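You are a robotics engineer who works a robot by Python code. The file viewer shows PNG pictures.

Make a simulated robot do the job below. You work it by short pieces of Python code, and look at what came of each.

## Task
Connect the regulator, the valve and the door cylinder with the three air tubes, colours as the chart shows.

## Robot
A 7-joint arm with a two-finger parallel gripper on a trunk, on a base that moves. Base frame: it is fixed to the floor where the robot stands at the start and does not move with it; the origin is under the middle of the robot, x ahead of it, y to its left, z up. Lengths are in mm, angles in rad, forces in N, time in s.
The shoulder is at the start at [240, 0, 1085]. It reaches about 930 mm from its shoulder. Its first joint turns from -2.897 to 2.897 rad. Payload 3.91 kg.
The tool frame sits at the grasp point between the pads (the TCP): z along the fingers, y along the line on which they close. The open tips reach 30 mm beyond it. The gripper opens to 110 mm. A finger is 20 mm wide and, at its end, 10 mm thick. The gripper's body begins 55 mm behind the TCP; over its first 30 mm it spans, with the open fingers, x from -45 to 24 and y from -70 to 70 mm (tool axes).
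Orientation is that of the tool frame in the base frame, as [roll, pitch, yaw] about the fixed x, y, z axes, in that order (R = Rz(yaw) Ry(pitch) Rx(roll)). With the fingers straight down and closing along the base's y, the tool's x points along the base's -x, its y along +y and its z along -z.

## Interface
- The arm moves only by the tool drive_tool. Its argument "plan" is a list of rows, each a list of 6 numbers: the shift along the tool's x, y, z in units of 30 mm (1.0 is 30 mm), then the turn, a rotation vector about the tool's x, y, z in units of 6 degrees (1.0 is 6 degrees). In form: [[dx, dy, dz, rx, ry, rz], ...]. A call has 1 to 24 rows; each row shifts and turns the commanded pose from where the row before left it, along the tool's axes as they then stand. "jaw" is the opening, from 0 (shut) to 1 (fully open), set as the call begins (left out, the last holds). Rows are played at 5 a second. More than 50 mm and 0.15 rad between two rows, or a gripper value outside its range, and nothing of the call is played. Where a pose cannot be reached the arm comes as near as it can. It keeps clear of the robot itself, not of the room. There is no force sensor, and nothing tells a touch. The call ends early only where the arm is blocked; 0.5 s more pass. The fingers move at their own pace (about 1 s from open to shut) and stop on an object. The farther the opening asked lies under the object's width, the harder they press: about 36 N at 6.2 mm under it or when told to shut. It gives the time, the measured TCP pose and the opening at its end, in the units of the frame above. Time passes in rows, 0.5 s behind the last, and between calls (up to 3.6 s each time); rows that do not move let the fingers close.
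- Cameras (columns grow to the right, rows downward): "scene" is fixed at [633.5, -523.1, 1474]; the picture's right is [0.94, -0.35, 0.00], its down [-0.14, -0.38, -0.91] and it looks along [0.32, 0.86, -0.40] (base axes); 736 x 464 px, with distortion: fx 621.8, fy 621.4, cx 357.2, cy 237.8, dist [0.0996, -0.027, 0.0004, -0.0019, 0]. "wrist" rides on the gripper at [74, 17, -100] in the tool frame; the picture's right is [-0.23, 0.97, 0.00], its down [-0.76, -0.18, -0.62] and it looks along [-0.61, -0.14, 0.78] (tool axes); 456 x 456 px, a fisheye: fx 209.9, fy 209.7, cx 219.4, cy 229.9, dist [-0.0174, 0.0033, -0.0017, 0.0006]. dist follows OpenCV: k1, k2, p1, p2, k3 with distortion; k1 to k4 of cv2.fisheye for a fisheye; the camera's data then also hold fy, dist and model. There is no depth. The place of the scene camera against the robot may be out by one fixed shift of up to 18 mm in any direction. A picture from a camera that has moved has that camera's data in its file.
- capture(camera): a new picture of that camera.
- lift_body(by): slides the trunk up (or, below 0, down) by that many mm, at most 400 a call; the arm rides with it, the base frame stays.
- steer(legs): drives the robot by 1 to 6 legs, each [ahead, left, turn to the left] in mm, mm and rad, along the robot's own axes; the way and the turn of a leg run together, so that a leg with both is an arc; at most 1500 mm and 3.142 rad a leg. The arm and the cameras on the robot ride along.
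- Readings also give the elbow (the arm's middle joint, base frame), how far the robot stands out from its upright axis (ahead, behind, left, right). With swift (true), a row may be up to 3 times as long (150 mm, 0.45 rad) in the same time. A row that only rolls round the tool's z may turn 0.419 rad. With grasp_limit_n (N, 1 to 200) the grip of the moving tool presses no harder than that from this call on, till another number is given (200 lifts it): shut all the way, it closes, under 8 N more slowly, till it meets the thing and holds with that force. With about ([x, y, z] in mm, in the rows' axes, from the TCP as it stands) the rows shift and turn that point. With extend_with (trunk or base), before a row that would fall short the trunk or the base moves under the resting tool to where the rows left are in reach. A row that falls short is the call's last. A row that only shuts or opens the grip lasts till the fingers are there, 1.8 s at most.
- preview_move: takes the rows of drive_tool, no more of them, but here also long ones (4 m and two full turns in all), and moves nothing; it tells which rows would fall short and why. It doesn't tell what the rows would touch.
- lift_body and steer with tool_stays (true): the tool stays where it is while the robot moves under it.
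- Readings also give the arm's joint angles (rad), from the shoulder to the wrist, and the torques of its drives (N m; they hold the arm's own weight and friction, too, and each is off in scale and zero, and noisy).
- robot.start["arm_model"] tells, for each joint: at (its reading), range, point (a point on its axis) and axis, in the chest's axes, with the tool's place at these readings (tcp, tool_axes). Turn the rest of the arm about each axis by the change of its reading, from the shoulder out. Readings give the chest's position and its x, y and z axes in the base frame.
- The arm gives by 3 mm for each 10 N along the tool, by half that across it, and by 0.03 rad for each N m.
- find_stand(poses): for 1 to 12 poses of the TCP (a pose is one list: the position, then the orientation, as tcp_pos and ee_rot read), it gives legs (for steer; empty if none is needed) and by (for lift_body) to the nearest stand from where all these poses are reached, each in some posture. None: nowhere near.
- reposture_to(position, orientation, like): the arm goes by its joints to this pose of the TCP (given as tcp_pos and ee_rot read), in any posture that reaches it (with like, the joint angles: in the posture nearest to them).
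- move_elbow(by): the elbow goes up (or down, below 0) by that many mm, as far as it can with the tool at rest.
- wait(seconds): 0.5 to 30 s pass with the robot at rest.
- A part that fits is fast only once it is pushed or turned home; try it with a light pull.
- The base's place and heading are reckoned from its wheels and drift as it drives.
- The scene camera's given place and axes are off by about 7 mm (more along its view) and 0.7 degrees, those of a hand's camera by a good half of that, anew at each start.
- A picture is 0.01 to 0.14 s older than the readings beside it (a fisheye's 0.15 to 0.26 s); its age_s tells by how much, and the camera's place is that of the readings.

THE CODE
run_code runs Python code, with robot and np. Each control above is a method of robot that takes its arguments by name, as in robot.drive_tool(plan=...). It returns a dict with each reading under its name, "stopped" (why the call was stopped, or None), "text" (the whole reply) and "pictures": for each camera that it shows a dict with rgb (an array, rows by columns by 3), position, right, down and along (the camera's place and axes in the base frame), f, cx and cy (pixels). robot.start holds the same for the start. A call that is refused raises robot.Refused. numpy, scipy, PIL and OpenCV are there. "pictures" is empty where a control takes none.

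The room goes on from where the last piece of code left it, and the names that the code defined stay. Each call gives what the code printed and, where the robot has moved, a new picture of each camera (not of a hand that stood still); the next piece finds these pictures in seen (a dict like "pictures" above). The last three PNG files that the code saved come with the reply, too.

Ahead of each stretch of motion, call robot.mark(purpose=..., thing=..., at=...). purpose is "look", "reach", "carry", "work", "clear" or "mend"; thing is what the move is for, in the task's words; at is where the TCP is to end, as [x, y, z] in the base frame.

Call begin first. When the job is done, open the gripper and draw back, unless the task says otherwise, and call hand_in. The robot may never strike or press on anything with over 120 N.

Request:
begin()

```text
The code runs in /workdir/runs/start0.
time_s: 0.0
tcp_pos: [635.6, -132.9, 1139.1]
ee_rot: [3.141, 0.001, -3.141]
gripper_width: 109.9
joint angles: [-0.632, 1.815, 1.054, 1.847, 1.164, 1.977, 1.777]
joint torques: [-0.39, 14.49, -7.87, -1.19, 0.0, -0.06, -0.08]
elbow: [537.5, 178.1, 1190.7]
trunk travel left (down, up): [-600.0, 82.0]
robot x, y, heading: [2.4, -1.1, 0.002]
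stands out: [680.0, 340.0, 340.0, 340.0]
chest position: [141.2, 0.8, 1084.1]
chest axes: [[1.0, 0.0, 0.0], [0.0, 1.0, 0.0], [0.0, 0.0, 1.0]]
at 0 s; pictures: scene, wrist
```

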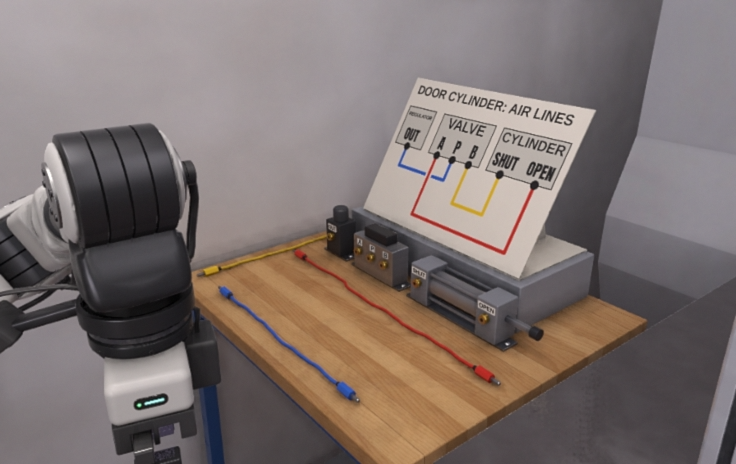

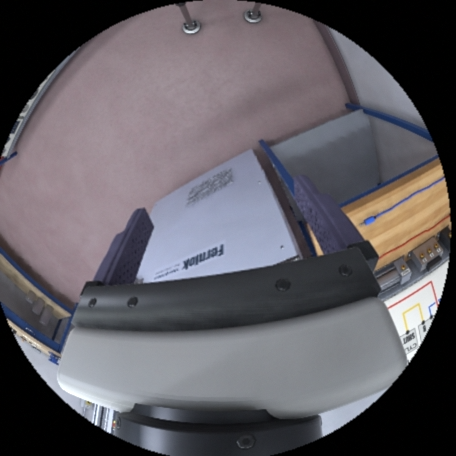

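```python
from PIL import Image
import cv2
s=robot.start
for k,v in s.items():
    if k!='pictures': print(k, v)
for c,p in s['pictures'].items():
    print(c,{k:v for k,v in p.items() if k!='rgb'})
im=s['pictures']['scene']['rgb']
Image.fromarray(im).crop((180,60,680,440)).resize((1500,1140),Image.LANCZOS).save('a.png')
Image.fromarray(im).crop((310,190,560,360)).resize((1500,1020),Image.LANCZOS).save('b.png')
Image.fromarray(s['pictures']['wrist']['rgb']).resize((1200,1200),Image.LANCZOS).save('c.png')
```

```text
stopped None
text time_s: 0.0
tcp_pos: [635.6, -132.9, 1139.1]
ee_rot: [3.141, 0.001, -3.141]
gripper_width: 109.9
joint angles: [-0.632, 1.815, 1.054, 1.847, 1.164, 1.977, 1.777]
joint torques: [-0.39, 14.49, -7.87, -1.19, 0.0, -0.06, -0.08]
elbow: [537.5, 178.1, 1190.7]
trunk travel left (down, up): [-600.0, 82.0]
robot x, y, heading: [2.4, -1.1, 0.002]
stands out: [680.0, 340.0, 340.0, 340.0]
chest position: [141.2, 0.8, 1084.1]
chest axes: [[1.0, 0.0, 0.0], [0.0, 1.0, 0.0], [0.0, 0.0, 1.0]]
time_s 0.0
tcp_pos [635.6, -132.9, 1139.1]
ee_rot [3.141, 0.001, -3.141]
gripper_width 109.9
joint angles [-0.632, 1.815, 1.054, 1.847, 1.164, 1.977, 1.777]
joint torques [-0.39, 14.49, -7.87, -1.19, 0.0, -0.06, -0.08]
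elbow [537.5, 178.1, 1190.7]
trunk travel left (down, up) [-600.0, 82.0]
robot x, y, heading [2.4, -1.1, 0.002]
stands out [680.0, 340.0, 340.0, 340.0]
chest position [141.2, 0.8, 1084.1]
chest axes [[1.0, 0.0, 0.0], [0.0, 1.0, 0.0], [0.0, 0.0, 1.0]]
arm_model {'at': [-0.63216, 1.81444, 1.05348, 1.84726, 1.16431, 1.97728, 1.77727], 'range': [[-2.86234, 2.86234], [-1.15192, 2.16421], [-2.56563, 2.56563], [0.03491, 2.56563], [-2.86234, 2.86234], [-2.00713, 2.00713], [-3.00197, 3.00197]], 'point': [[100.0, 0.0, 100.0], [100.0, 0.0, 0.0], [184.6, 61.9, 26.1], [396.6, 179.2, 103.8], [448.8, 87.7, 162.2], [494.8, -132.4, 259.1], [494.8, -132.4, 189.1]], 'axis': [[0.0, 0.0, -1.0], [0.5909, -0.8068, 0.0], [0.7829, 0.5734, 0.2413], [0.4613, -0.275, -0.8435], [0.1878, -0.8989, 0.3958], [0.9789, 0.2045, 0.0], [0.0001, -0.0005, -1.0]], 'slides': [False, False, False, False, False, False, False], 'tcp': [494.8, -132.5, 54.1], 'tool_axes': [[-1.0, 0.0005, -0.0001], [0.0005, 1.0, -0.0005], [0.0001, -0.0005, -1.0]]}
scene {'position': array([ 633.5, -523.1, 1474. ]), 'right': array([ 0.935 , -0.3546,  0.    ]), 'down': array([-0.1433, -0.378 , -0.9147]), 'along': array([ 0.3243,  0.8552, -0.4042]), 'f': 621.8, 'cx': 357.2, 'cy': 237.8, 'fy': 621.4, 'dist': array([ 0.0996, -0.027 ,  0.0004, -0.0019,  0.    ]), 'model': 'radial', 'age_s': 0.084}
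wrist {'position': array([ 561.3, -113.5, 1238.5]), 'right': array([2.267e-01, 9.739e-01, 5.000e-04]), 'down': array([ 0.7609, -0.1775,  0.6241]), 'along': array([ 0.608 , -0.1411, -0.7813]), 'f': 209.9, 'cx': 219.4, 'cy': 229.9, 'fy': 209.7, 'dist': array([-0.0174,  0.0033, -0.0017,  0.0006]), 'model': 'fisheye', 'age_s': 0.163}
at 0 s; pictures: a.png, b.png, c.png
```

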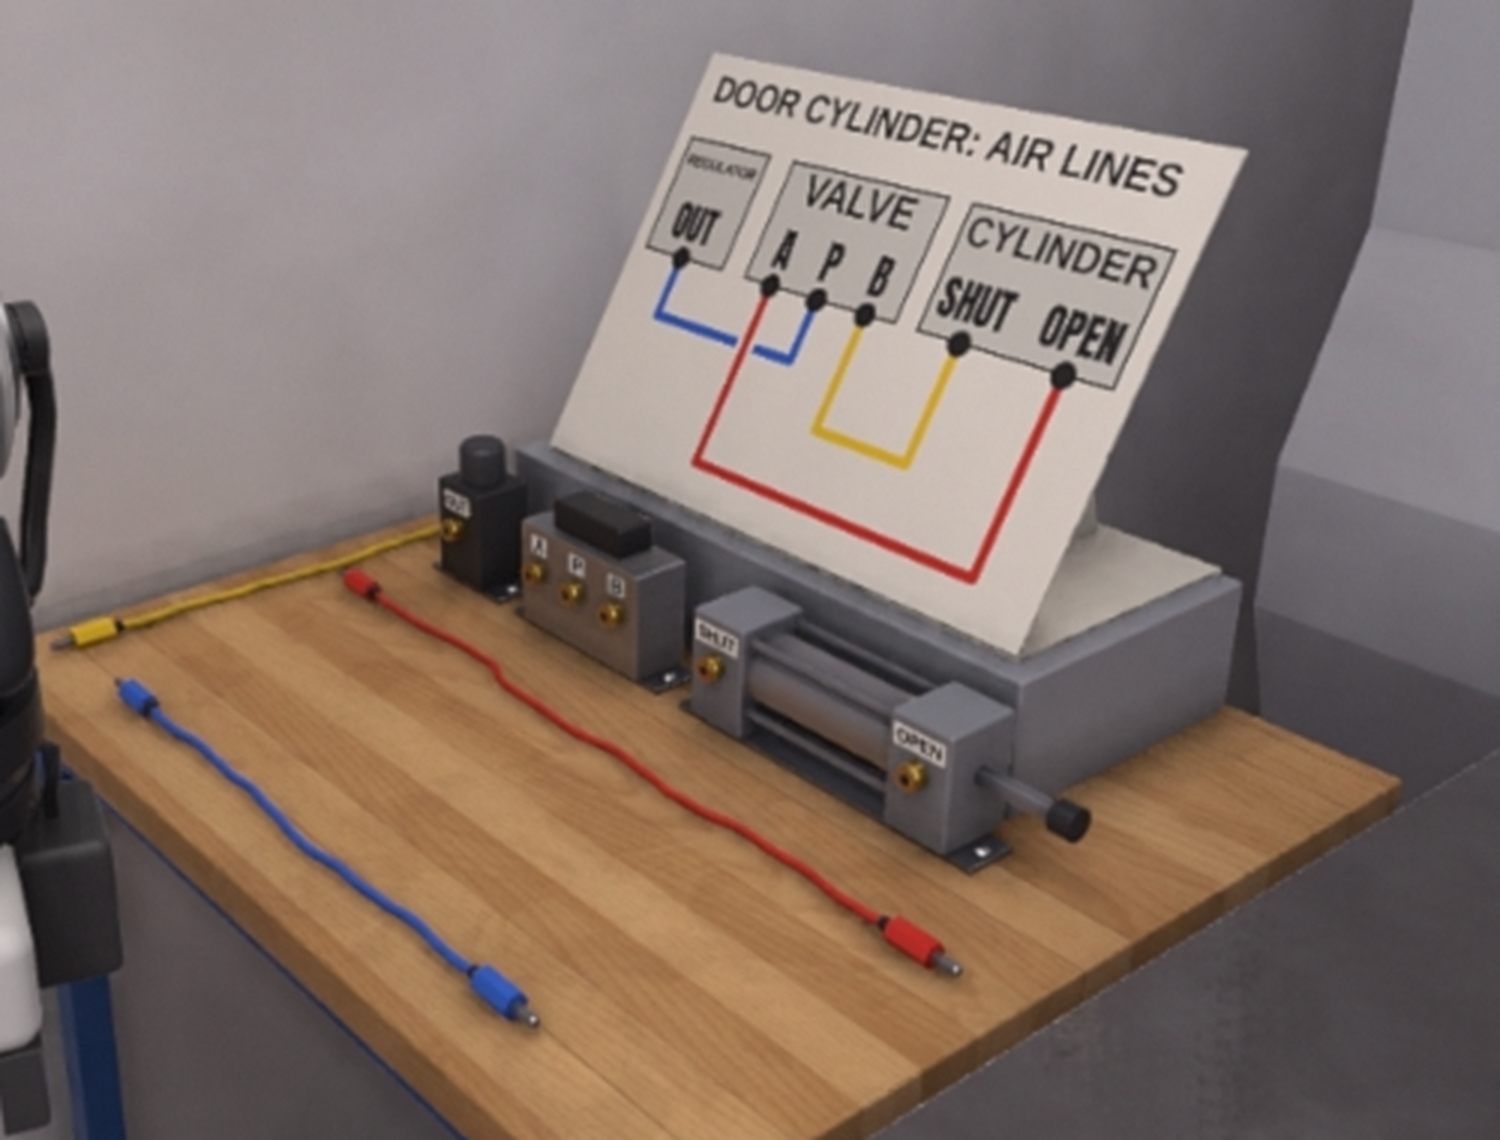

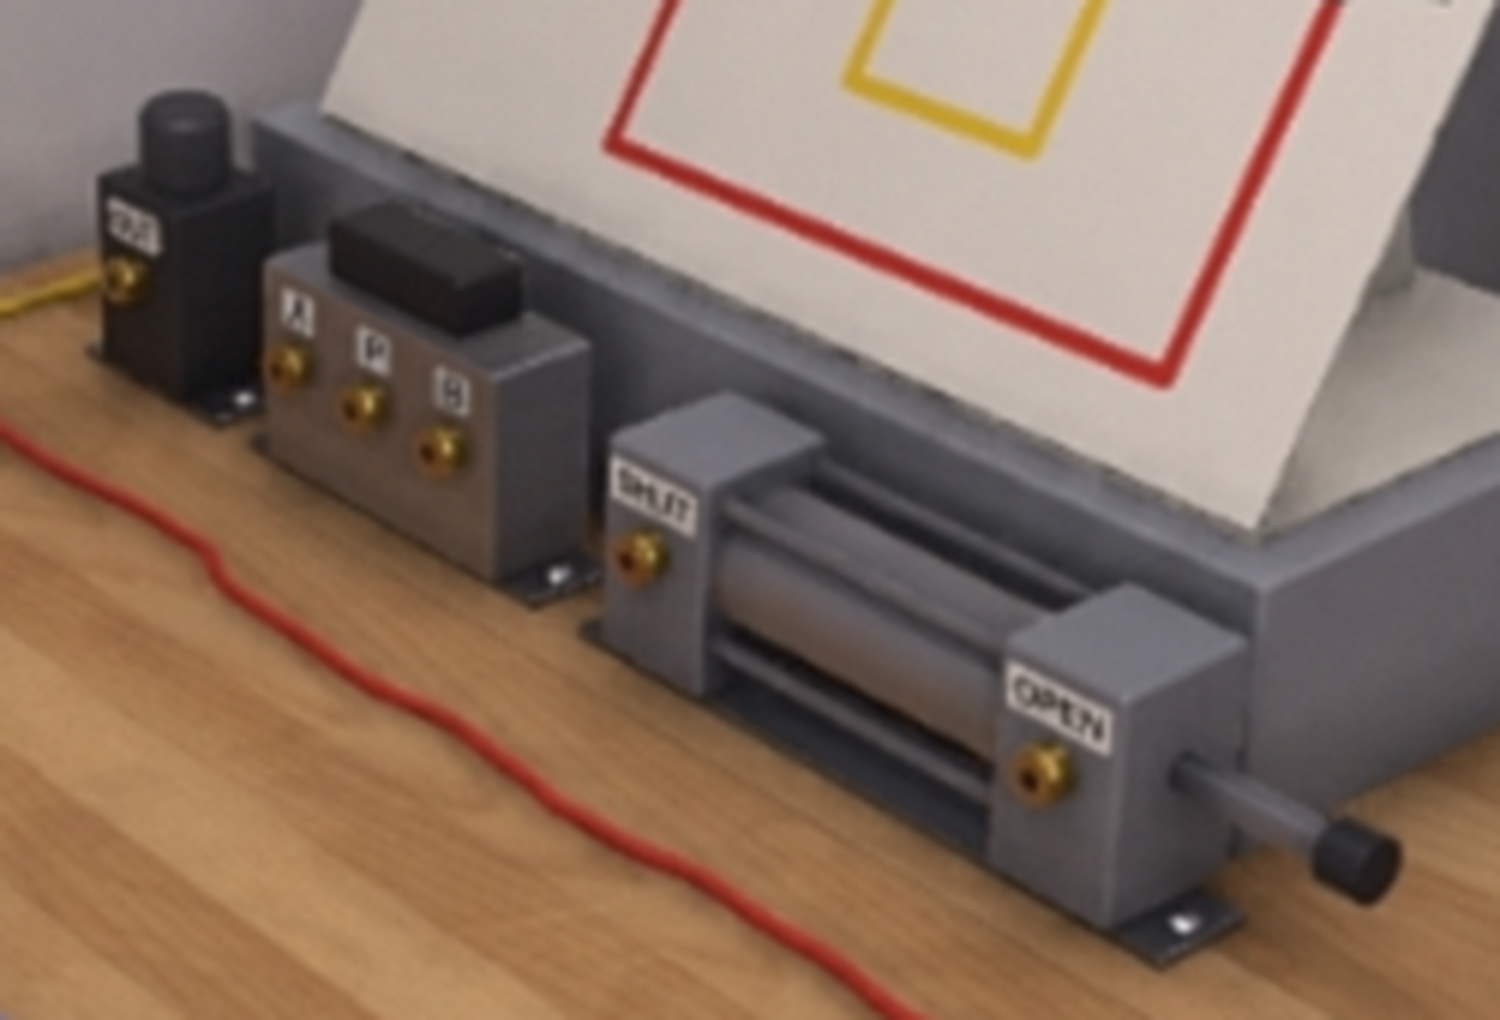

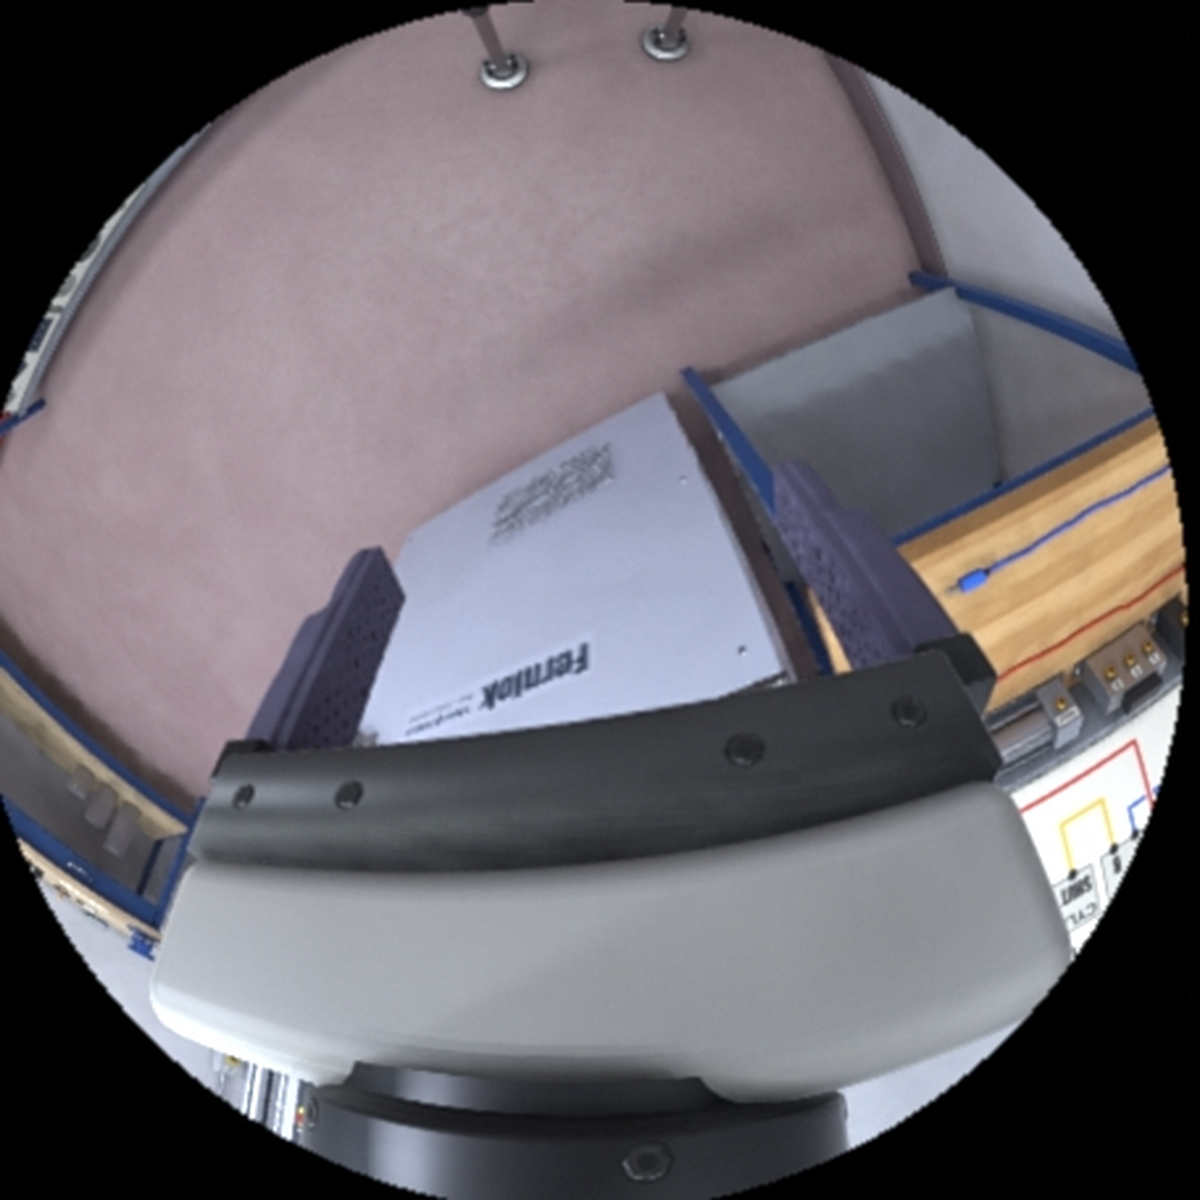

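```python
from scipy.spatial.transform import Rotation as Rot
np.set_printoptions(precision=2,suppress=True,linewidth=160)
def ray(p,uv):
    K=np.array([[p['f'],0,p['cx']],[0,p['fy'],p['cy']],[0,0,1.]])
    u=np.array(uv,float).reshape(1,1,2)
    if p['model']=='fisheye':
        x=(uv[0]-p['cx'])/p['f']; y=(uv[1]-p['cy'])/p['fy']; rd=np.hypot(x,y); k=p['dist']; t=rd
        for i in range(30):
            t=rd/(1+k[0]*t**2+k[1]*t**4+k[2]*t**6+k[3]*t**8)
        v=np.array([np.sin(t)*x/max(rd,1e-9),np.sin(t)*y/max(rd,1e-9),np.cos(t)])
    else:
        n=cv2.undistortPoints(u,K,np.array(p['dist'],float)).ravel(); v=np.array([n[0],n[1],1])
    d=v[0]*p['right']+v[1]*p['down']+v[2]*p['along']
    return np.array(p['position'],float),d/np.linalg.norm(d)
def proj(p,X):
    X=np.atleast_2d(np.array(X,float))-p['position']
    v=np.stack([X@p['right'],X@p['down'],X@p['along']],1); k=p['dist']
    if p['model']=='fisheye':
        r=np.hypot(v[:,0],v[:,1]); t=np.arctan2(r,v[:,2]); rd=t*(1+k[0]*t**2+k[1]*t**4+k[2]*t**6+k[3]*t**8)
        o=np.stack([p['cx']+p['f']*rd*v[:,0]/np.maximum(r,1e-9),p['cy']+p['fy']*rd*v[:,1]/np.maximum(r,1e-9)],1)
    else:
        K=np.array([[p['f'],0,p['cx']],[0,p['fy'],p['cy']],[0,0,1.]])
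        o=cv2.projectPoints(v,np.zeros(3),np.zeros(3),K,np.array(k,float))[0].reshape(-1,2)
    return o[0] if len(o)==1 else o
def tri(obs):
    A=np.zeros((3,3));b=np.zeros(3);rs=[]
    for p,uv in obs:
        o,d=ray(p,uv);M=np.eye(3)-np.outer(d,d);A+=M;b+=M@o;rs.append((o,M))
    X=np.linalg.solve(A,b)
    return X,np.array([np.linalg.norm(M@(X-o)) for o,M in rs])
def onz(p,uv,z):
    o,d=ray(p,uv);return o+d*(z-o[2])/d[2]
def crop(p,box,s,name,grid=10,marks=None):
    from PIL import ImageDraw
    im=p['rgb'] if isinstance(p,dict) else p
    x0,y0,x1,y1=box
    I=Image.fromarray(im).crop(box).resize(((x1-x0)*s,(y1-y0)*s),Image.BICUBIC)
    d=ImageDraw.Draw(I)
    for x in range((x0//grid+1)*grid,x1,grid):
        X=(x-x0+.5)*s;d.line([X,0,X,8],fill=(0,255,0));d.text((X+2,8),str(x),fill=(0,255,0))
    for y in range((y0//grid+1)*grid,y1,grid):
        Y=(y-y0+.5)*s;d.line([0,Y,8,Y],fill=(0,255,0));d.text((10,Y-5),str(y),fill=(0,255,0))
    if marks is not None:
        for m in np.atleast_2d(marks):
            X=(m[0]-x0+.5)*s;Y=(m[1]-y0+.5)*s
            d.line([X-5,Y,X+5,Y],fill=(0,255,255));d.line([X,Y-5,X,Y+5],fill=(0,255,255))
    I.save(name);return I
S0=s['pictures']['scene'];W0=s['pictures']['wrist']
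def a2s(x,y): return (180+x/3-.5,60+y/3-.5)
def b2s(x,y): return (310+x/6-.5,190+y/6-.5)
def c2w(x,y): return (x*456/1200-.5,y*456/1200-.5)
for n,a,b in [('blue',a2s(498,992),c2w(972,580)),('shut',b2s(637,558),c2w(1061,704)),('B',b2s(436,452),c2w(1111,673)),('P',b2s(360,407),c2w(1131,661)),('A',b2s(287,367),c2w(1149,648)),('redcorner',a2s(697,462),c2w(1134,743)),('yel',a2s(905,465),c2w(1064,824))]:
    print(n,tri([(S0,a),(W0,b)]))
crop(W0,(330,150,456,330),7,'a.png')
```

```text
blue (array([887.27, 195.05, 888.78]), array([0.09, 0.09]))
shut (array([1097.96,  394.94,  929.83]), array([1.15, 1.15]))
B (array([1067.91,  483.68,  931.02]), array([0.76, 0.76]))
P (array([1056.95,  523.53,  931.86]), array([0.27, 0.27]))
A (array([1046.39,  564.7 ,  930.41]), array([0.31, 0.31]))
redcorner (array([1157.63,  542.86, 1004.31]), array([1.38, 1.38]))
yel (array([1235.58,  409.79, 1041.83]), array([0.08, 0.08]))
at 0 s; pictures: a.png
```

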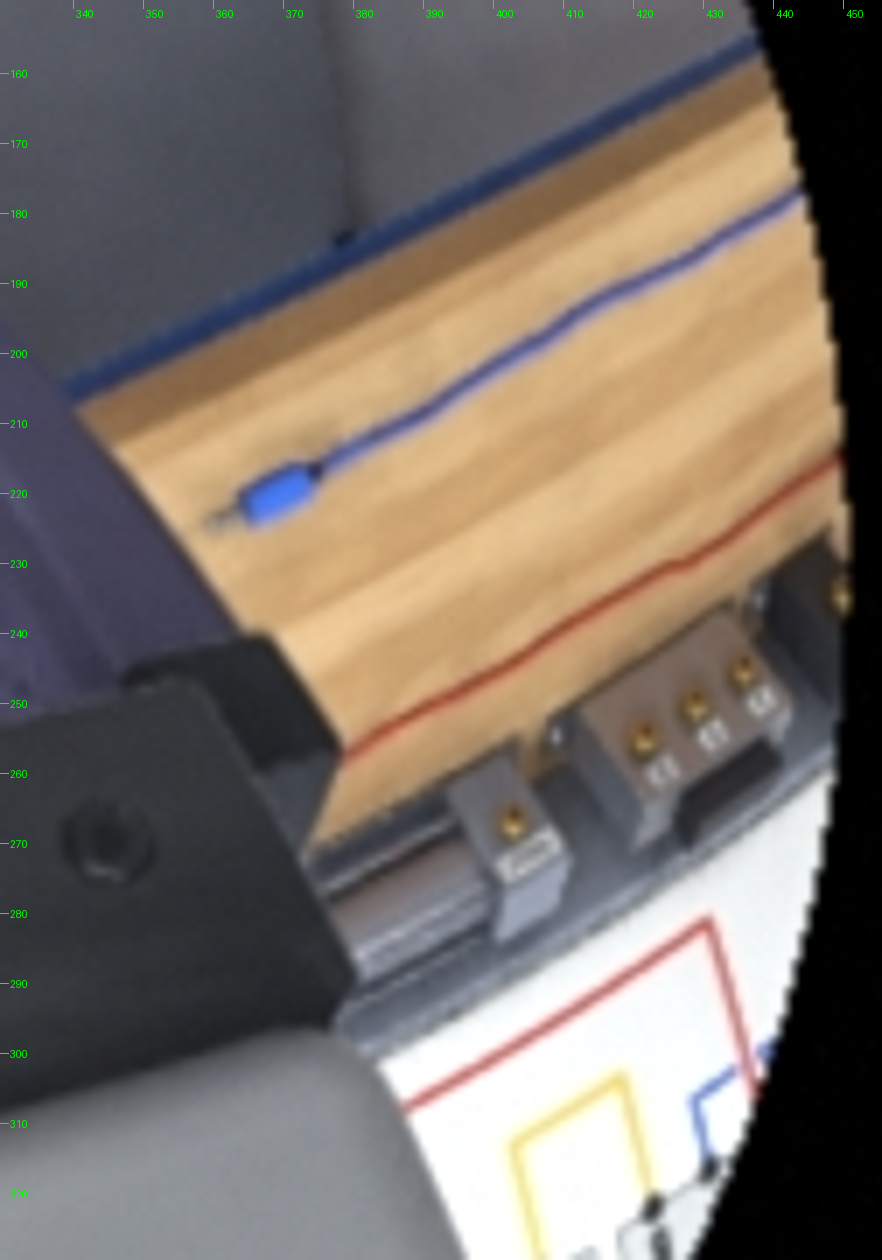

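```python
def ortho(p,z,xr,yr,s,name=None,grid=50):
    # top view: up = +x, left = +y
    xs=np.arange(xr[1],xr[0],-1/s);ys=np.arange(yr[1],yr[0],-1/s)
    X,Y=np.meshgrid(xs,ys,indexing='ij')
    P=np.stack([X.ravel(),Y.ravel(),np.full(X.size,z)],1)
    uv=proj(p,P).reshape(X.shape+(2,)).astype(np.float32)
    im=cv2.remap(p['rgb'],uv[...,0],uv[...,1],cv2.INTER_CUBIC)
    from PIL import ImageDraw
    I=Image.fromarray(im);d=ImageDraw.Draw(I)
    for x in range(int(np.ceil(xr[0]/grid))*grid,int(xr[1]),grid):
        r=(xr[1]-x)*s;d.line([0,r,12,r],fill=(0,255,0));d.text((14,r-5),str(x),fill=(0,255,0))
        for y in range(int(np.ceil(yr[0]/grid))*grid,int(yr[1]),grid):
            c=(yr[1]-y)*s;d.ellipse([c-1,r-1,c+1,r+1],fill=(0,255,0))
    for y in range(int(np.ceil(yr[0]/grid))*grid,int(yr[1]),grid):
        c=(yr[1]-y)*s;d.line([c,0,c,12],fill=(0,255,0));d.text((c+2,12),str(y),fill=(0,255,0))
    if name:I.save(name)
    return I
ortho(S0,885,(600,1500),(-100,950),1.2,'a.png')
for n,a in [('OUT',b2s(120,283)),('A',b2s(287,367)),('P',b2s(360,407)),('B',b2s(436,452)),('SHUT',b2s(637,558)),('OPEN',b2s(1038,776))]:
    print(n,onz(S0,a,931))
for n,a in [('b1',a2s(498,992)),('b1tip',a2s(535,1021)),('b2',a2s(135,695)),('r1',a2s(912,940)),('r1tip',a2s(958,970)),('r2',a2s(360,582)),('y1',a2s(95,631)),('y1tip',a2s(55,645))]:
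    print(n,onz(S0,a,888))
for n,a in [('c',a2s(1398,778)),('c2',(381,463)),('c3',(420,455))]: print(n,onz(S0,a,880))
```

```text
OUT [1015.16  652.76  931.  ]
A [1046.11  564.21  931.  ]
P [1057.78  525.78  931.  ]
B [1068.42  485.31  931.  ]
SHUT [1097.84  395.21  931.  ]
OPEN [1145.78  240.21  931.  ]
b1 [887.67 196.14 888.  ]
b1tip [896.98 168.76 888.  ]
b2 [771.79 568.21 888.  ]
r1 [1103.17  161.13  888.  ]
r1tip [1111.64  131.5   888.  ]
r2 [954.49 681.77 888.  ]
y1 [761.99 670.33 888.  ]
y1tip [733.61 658.67 888.  ]
c [1467.47  212.56  880.  ]
c2 [884.08  50.53 880.  ]
c3 [937.39  45.54 880.  ]
at 0 s; pictures: a.png
```

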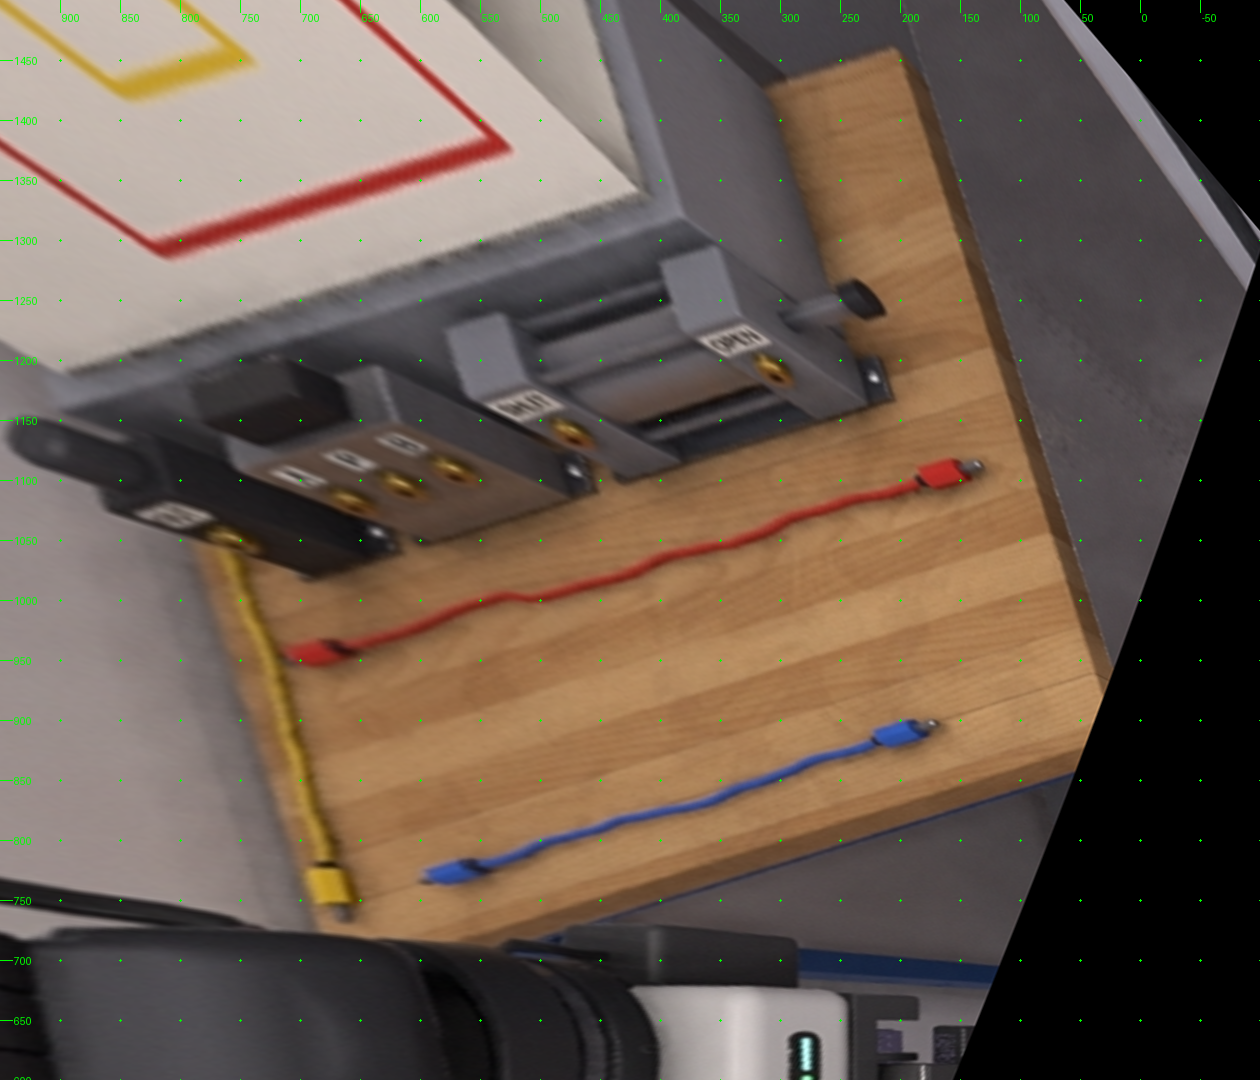

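```python
th=np.radians(17.3)
def uvz(X,th_=None):
    t=th if th_ is None else th_
    X=np.array(X,float);return np.array([X[...,0]*np.cos(t)+X[...,1]*np.sin(t),-X[...,0]*np.sin(t)+X[...,1]*np.cos(t),X[...,2]]).T
def xyz(U,th_=None):
    t=th if th_ is None else th_
    U=np.array(U,float);return np.array([U[...,0]*np.cos(t)-U[...,1]*np.sin(t),U[...,0]*np.sin(t)+U[...,1]*np.cos(t),U[...,2]]).T
crop(W0,(240,10,456,220),6,'a.png')
def orthoU(p,z,ur,vr,s,name=None,grid=50):
    us=np.arange(ur[1],ur[0],-1/s);vs=np.arange(vr[1],vr[0],-1/s)
    X,Y=np.meshgrid(us,vs,indexing='ij')
    P=xyz(np.stack([X.ravel(),Y.ravel(),np.full(X.size,z)],1))
    uv=proj(p,P).reshape(X.shape+(2,)).astype(np.float32)
    im=cv2.remap(p['rgb'],uv[...,0],uv[...,1],cv2.INTER_CUBIC)
    from PIL import ImageDraw
    I=Image.fromarray(im);d=ImageDraw.Draw(I)
    for x in range(int(np.ceil(ur[0]/grid))*grid,int(ur[1]),grid):
        r=(ur[1]-x)*s;d.line([0,r,12,r],fill=(0,255,0));d.text((14,r-5),str(x),fill=(0,255,0))
        for y in range(int(np.ceil(vr[0]/grid))*grid,int(vr[1]),grid):
            c=(vr[1]-y)*s;d.ellipse([c-1,r-1,c+1,r+1],fill=(0,255,0))
    for y in range(int(np.ceil(vr[0]/grid))*grid,int(vr[1]),grid):
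        c=(vr[1]-y)*s;d.line([c,0,c,12],fill=(0,255,0));d.text((c+2,12),str(y),fill=(0,255,0))
    if name:I.save(name)
    return I
orthoU(W0,0,(-500,1600),(-1200,1000),0.5,'b.png',200)
orthoU(S0,880,(750,1550),(-350,600),1.3,'c.png')
```

```text
at 0 s; pictures: a.png, b.png, c.png
```

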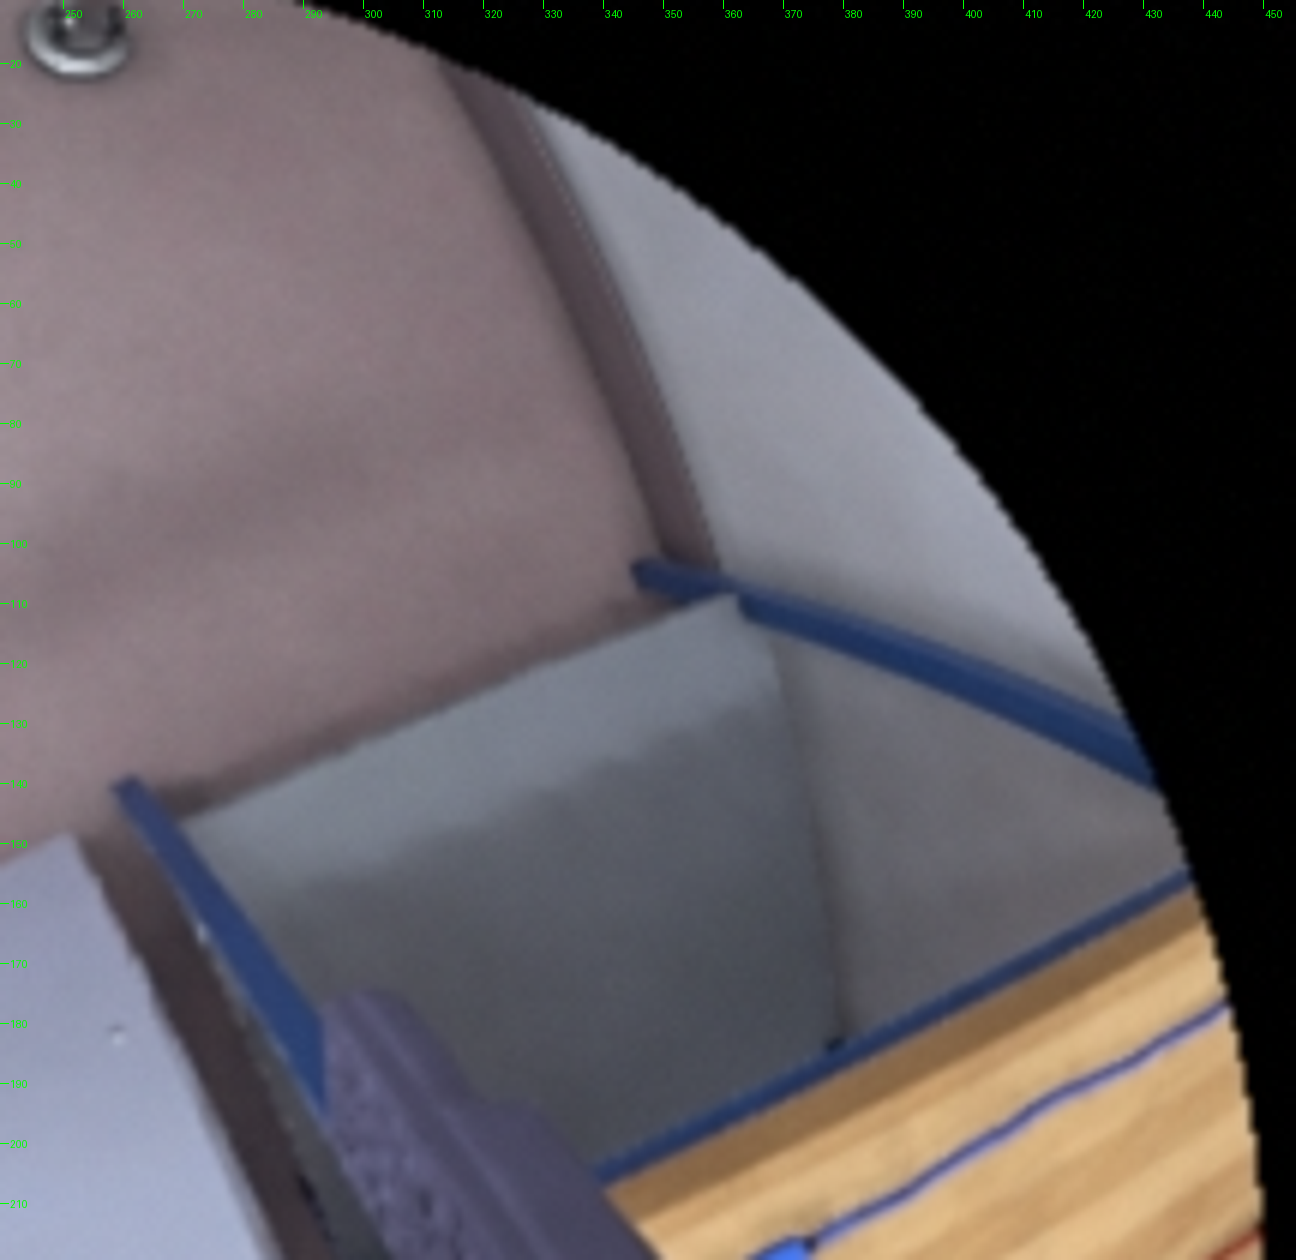

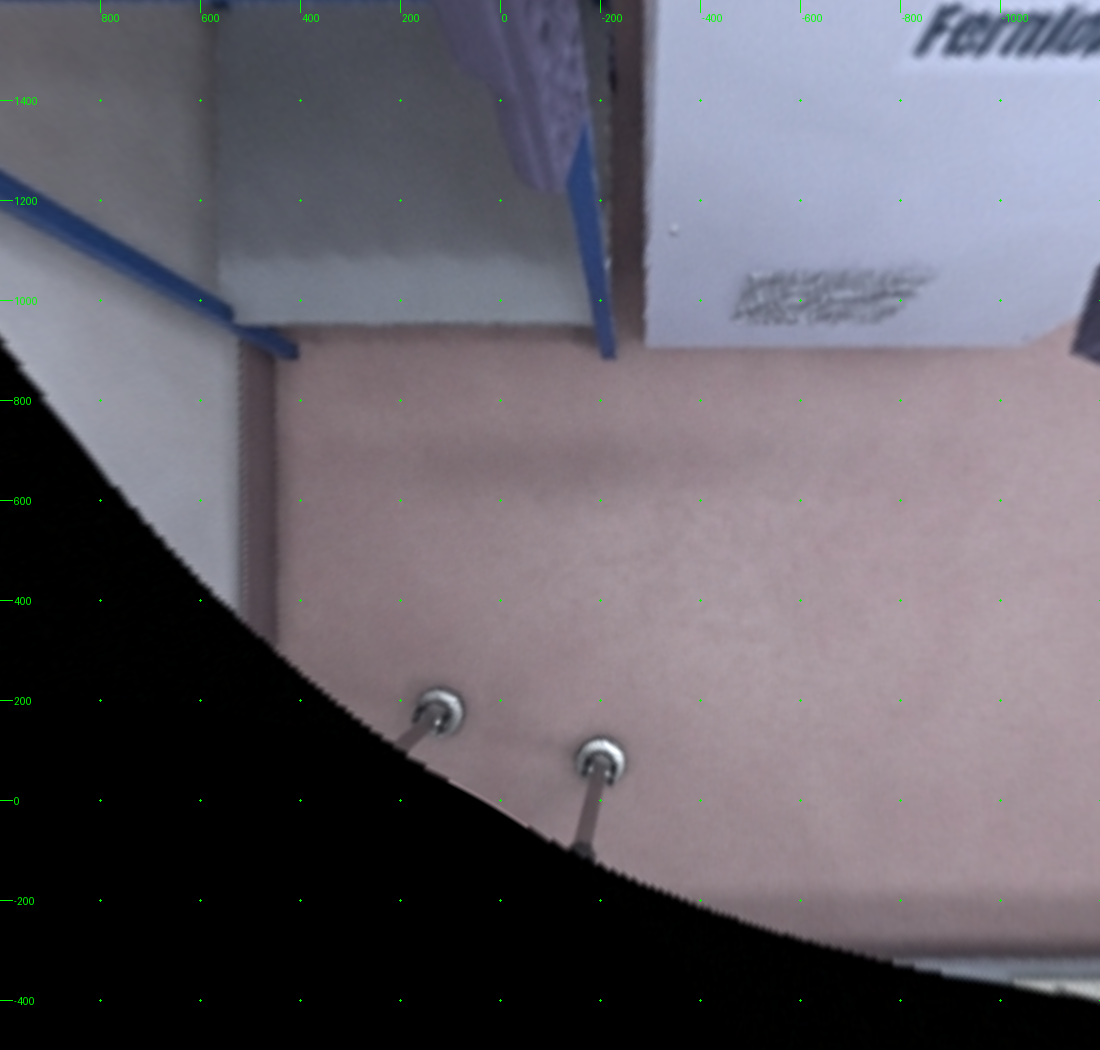

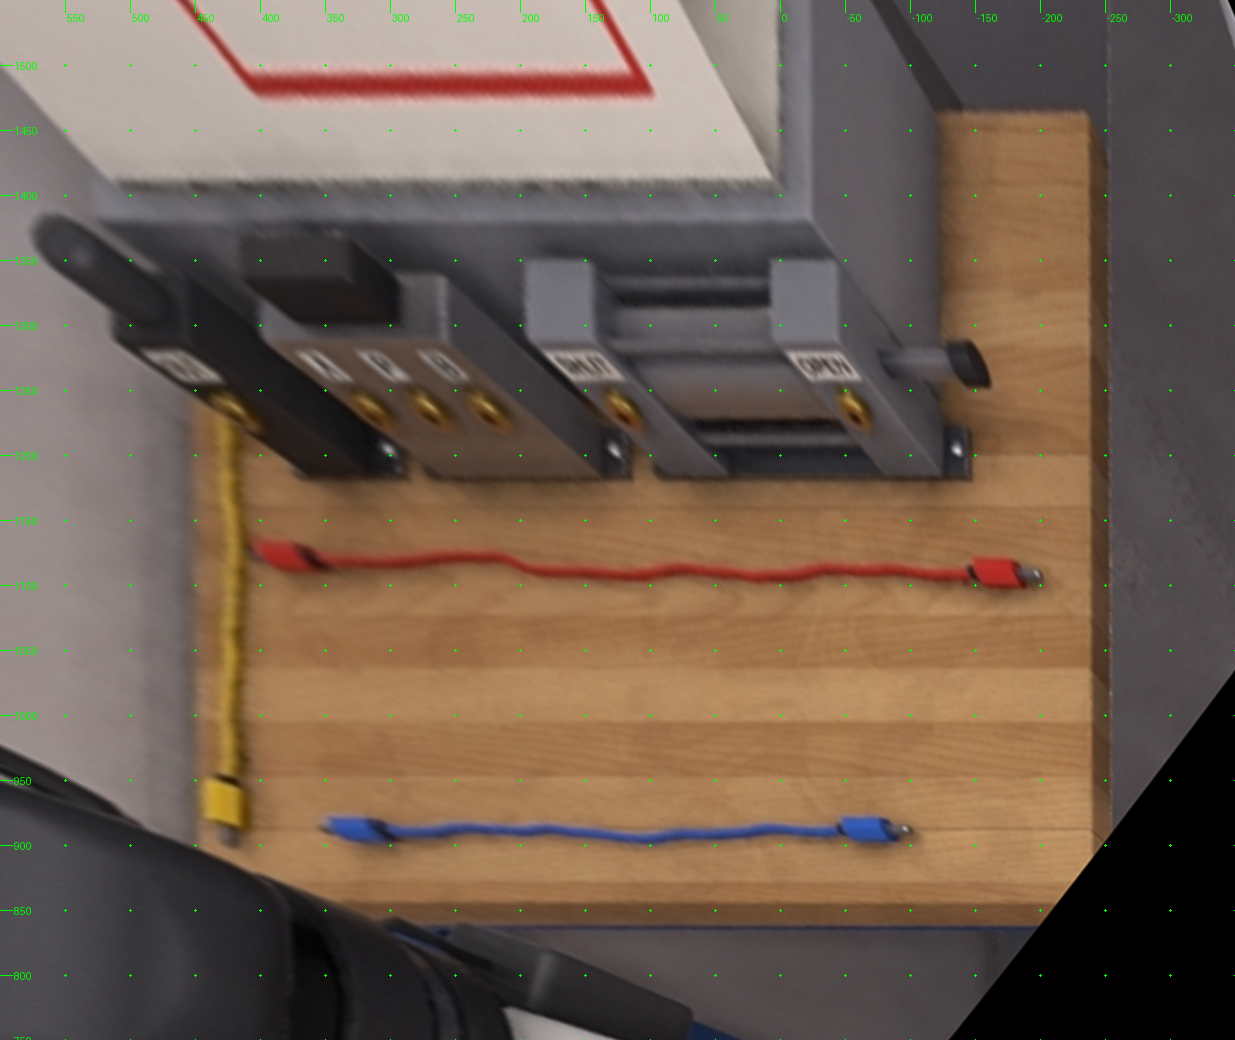

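```python
AM=s['arm_model']
def Rof(r): return Rot.from_euler('xyz',r['ee_rot']).as_matrix()
def Pof(r): return np.array(r['tcp_pos'],float)
def fk(q):
    T=np.eye(4);pts=[]
    for i in range(7):
        a=np.array(AM['axis'][i],float);a/=np.linalg.norm(a);p=np.array(AM['point'][i],float)
        pts.append(T[:3,:3]@p+T[:3,3])
        R=Rot.from_rotvec(a*(q[i]-AM['at'][i])).as_matrix();M=np.eye(4);M[:3,:3]=R;M[:3,3]=p-R@p
        T=T@M
    return T[:3,:3]@np.array(AM['tcp'])+T[:3,3], T[:3,:3]@np.array(AM['tool_axes']).T, np.array(pts)
R0=Rof(s);P0=Pof(s)
def tool2base(r,X): return Pof(r)+np.array(X,float)@Rof(r).T
pts=[[x,y,z] for x in(-45,24) for y in(-70,70) for z in(-55,-85)]+[[74,17,-100],[0,0,-205],[0,0,-135]]
m=proj(S0,tool2base(s,pts));print(m)
crop(S0,(0,100,280,464),3,'a.png',20,m)
# wrist picture unwarped on the tool plane x=24
def onplane_tool(p,r,uv,ax,val):
    o,d=ray(p,uv);R=Rof(r);o=R.T@(o-Pof(r));d=R.T@d
    return o+d*(val-o[ax])/d[ax]
for n,uv in [('blackL',c2w(190,860)),('blackR',c2w(1000,770)),('blackLtop',c2w(215,775)),('blackRtop',c2w(945,652)),('whiteL',c2w(153,995)),('whiteR',c2w(1072,950))]:
    print(n,onplane_tool(W0,s,uv,0,24))
for n,uv in [('tipL',c2w(380,548)),('tipL2',c2w(405,598)),('tipLo',c2w(360,550)),('tipR',c2w(778,463)),('tipR2',c2w(772,510)),('tipRo',c2w(808,463))]:
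    print(n,onplane_tool(W0,s,uv,2,30))
print(R0.T@(W0['position']-P0),R0.T@W0['right'],R0.T@W0['down'],R0.T@W0['along'])
```

```text
[[248.13 438.63]
 [245.08 400.09]
 [213.9  328.15]
 [210.61 296.54]
 [131.94 469.71]
 [125.16 429.29]
 [124.36 345.68]
 [118.72 312.74]
 [ 34.49 346.47]
 [134.46 190.75]
 [150.03 291.03]]
blackL [ 24.   -49.04 -76.64]
blackR [ 24.   53.7 -75.8]
blackLtop [ 24.  -51.4 -60.9]
blackRtop [ 24.    55.08 -57.53]
whiteL [ 24.   -47.78 -98.34]
whiteR [ 24.    53.53 -97.68]
tipL [  7.8  -55.16  30.  ]
tipL2 [-11.06 -55.16  30.  ]
tipLo [  8.82 -61.67  30.  ]
tipR [ 8.84 58.18 30.  ]
tipR2 [-5.3  55.76 30.  ]
tipRo [ 7.49 66.83 30.  ]
[ 74.19  19.5  -99.46] [-0.23  0.97  0.  ] [-0.76 -0.18 -0.62] [-0.61 -0.14  0.78]
at 0 s; pictures: a.png
```

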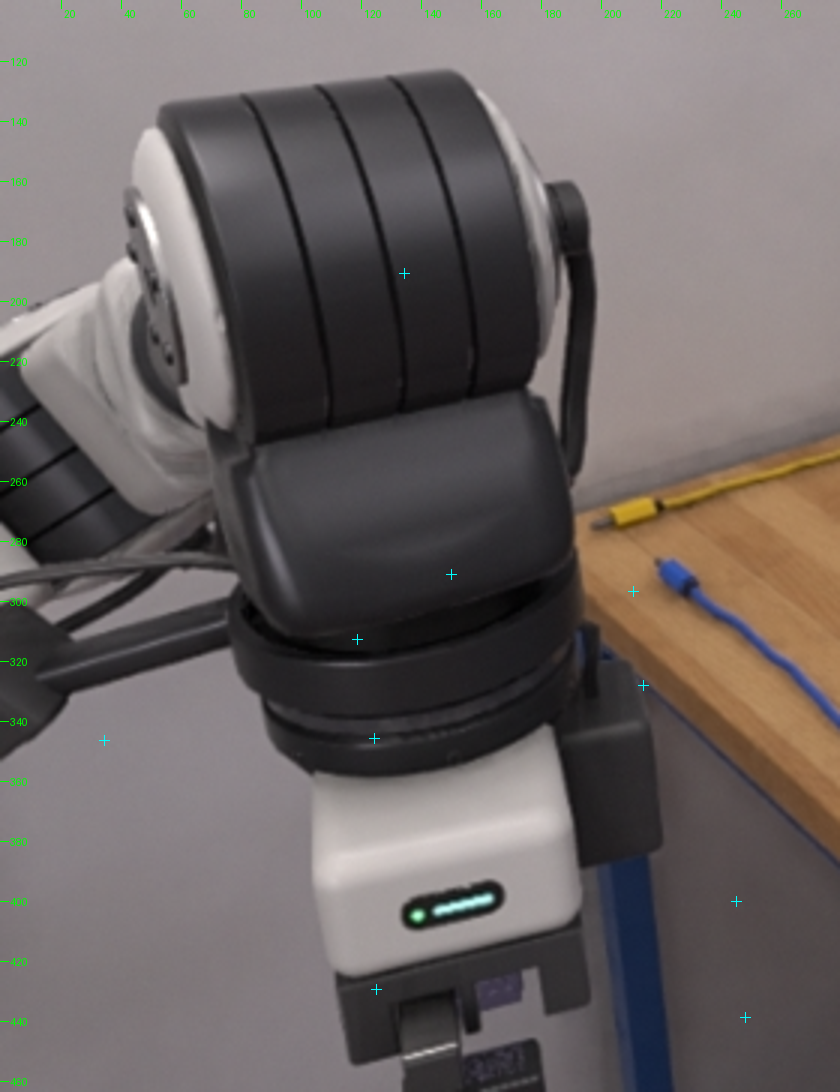

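```python
im=S0['rgb'].astype(float)
e=np.clip((im-30)*2.2,0,255).astype(np.uint8)
crop(e,(400,0,736,464),3,'a.png',20)
crop(W0,(120,130,320,300),6,'b.png')
for uv in [(535,430),(736,278),(645,322),(430,463),(715,463),(736,350),(605,215),(736,255),(640,135),(736,150)]:
    print(uv,[uvz(onz(S0,uv,z)).round() for z in (0,400,800)])
print(uvz(S0['position']),uvz(W0['position']))
```

```text
(535, 430) [array([1982.,  282.,    0.]), array([1566.,   19.,  400.]), array([1150., -244.,  800.])]
(736, 278) [array([3690.,  382.,    0.]), array([2810.,   92.,  400.]), array([1931., -199.,  800.])]
(645, 322) [array([2941.,  427.,    0.]), array([2265.,  124.,  400.]), array([1589., -178.,  800.])]
(430, 463) [array([1590.,  390.,    0.]), array([1281.,   98.,  400.]), array([ 971., -195.,  800.])]
(715, 463) [array([2311., -147.,    0.]), array([1806., -293.,  400.]), array([1301., -440.,  800.])]
(736, 350) [array([3025.,   96.,    0.]), array([2326., -117.,  400.]), array([1627., -329.,  800.])]
(605, 215) [array([3956., 1255.,    0.]), array([3005.,  728.,  400.]), array([2053.,  200.,  800.])]
(736, 255) [array([3969.,  503.,    0.]), array([3014.,  180.,  400.]), array([2059., -143.,  800.])]
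(640, 135) [array([5961., 2174.,    0.]), array([4465., 1397.,  400.]), array([2970.,  621.,  800.])]
(736, 150) [array([6077., 1422.,    0.]), array([4550.,  849.,  400.]), array([3023.,  277.,  800.])]
[ 449.28 -687.82 1474.  ] [ 502.16 -275.28 1238.5 ]
at 0 s; pictures: a.png, b.png
```

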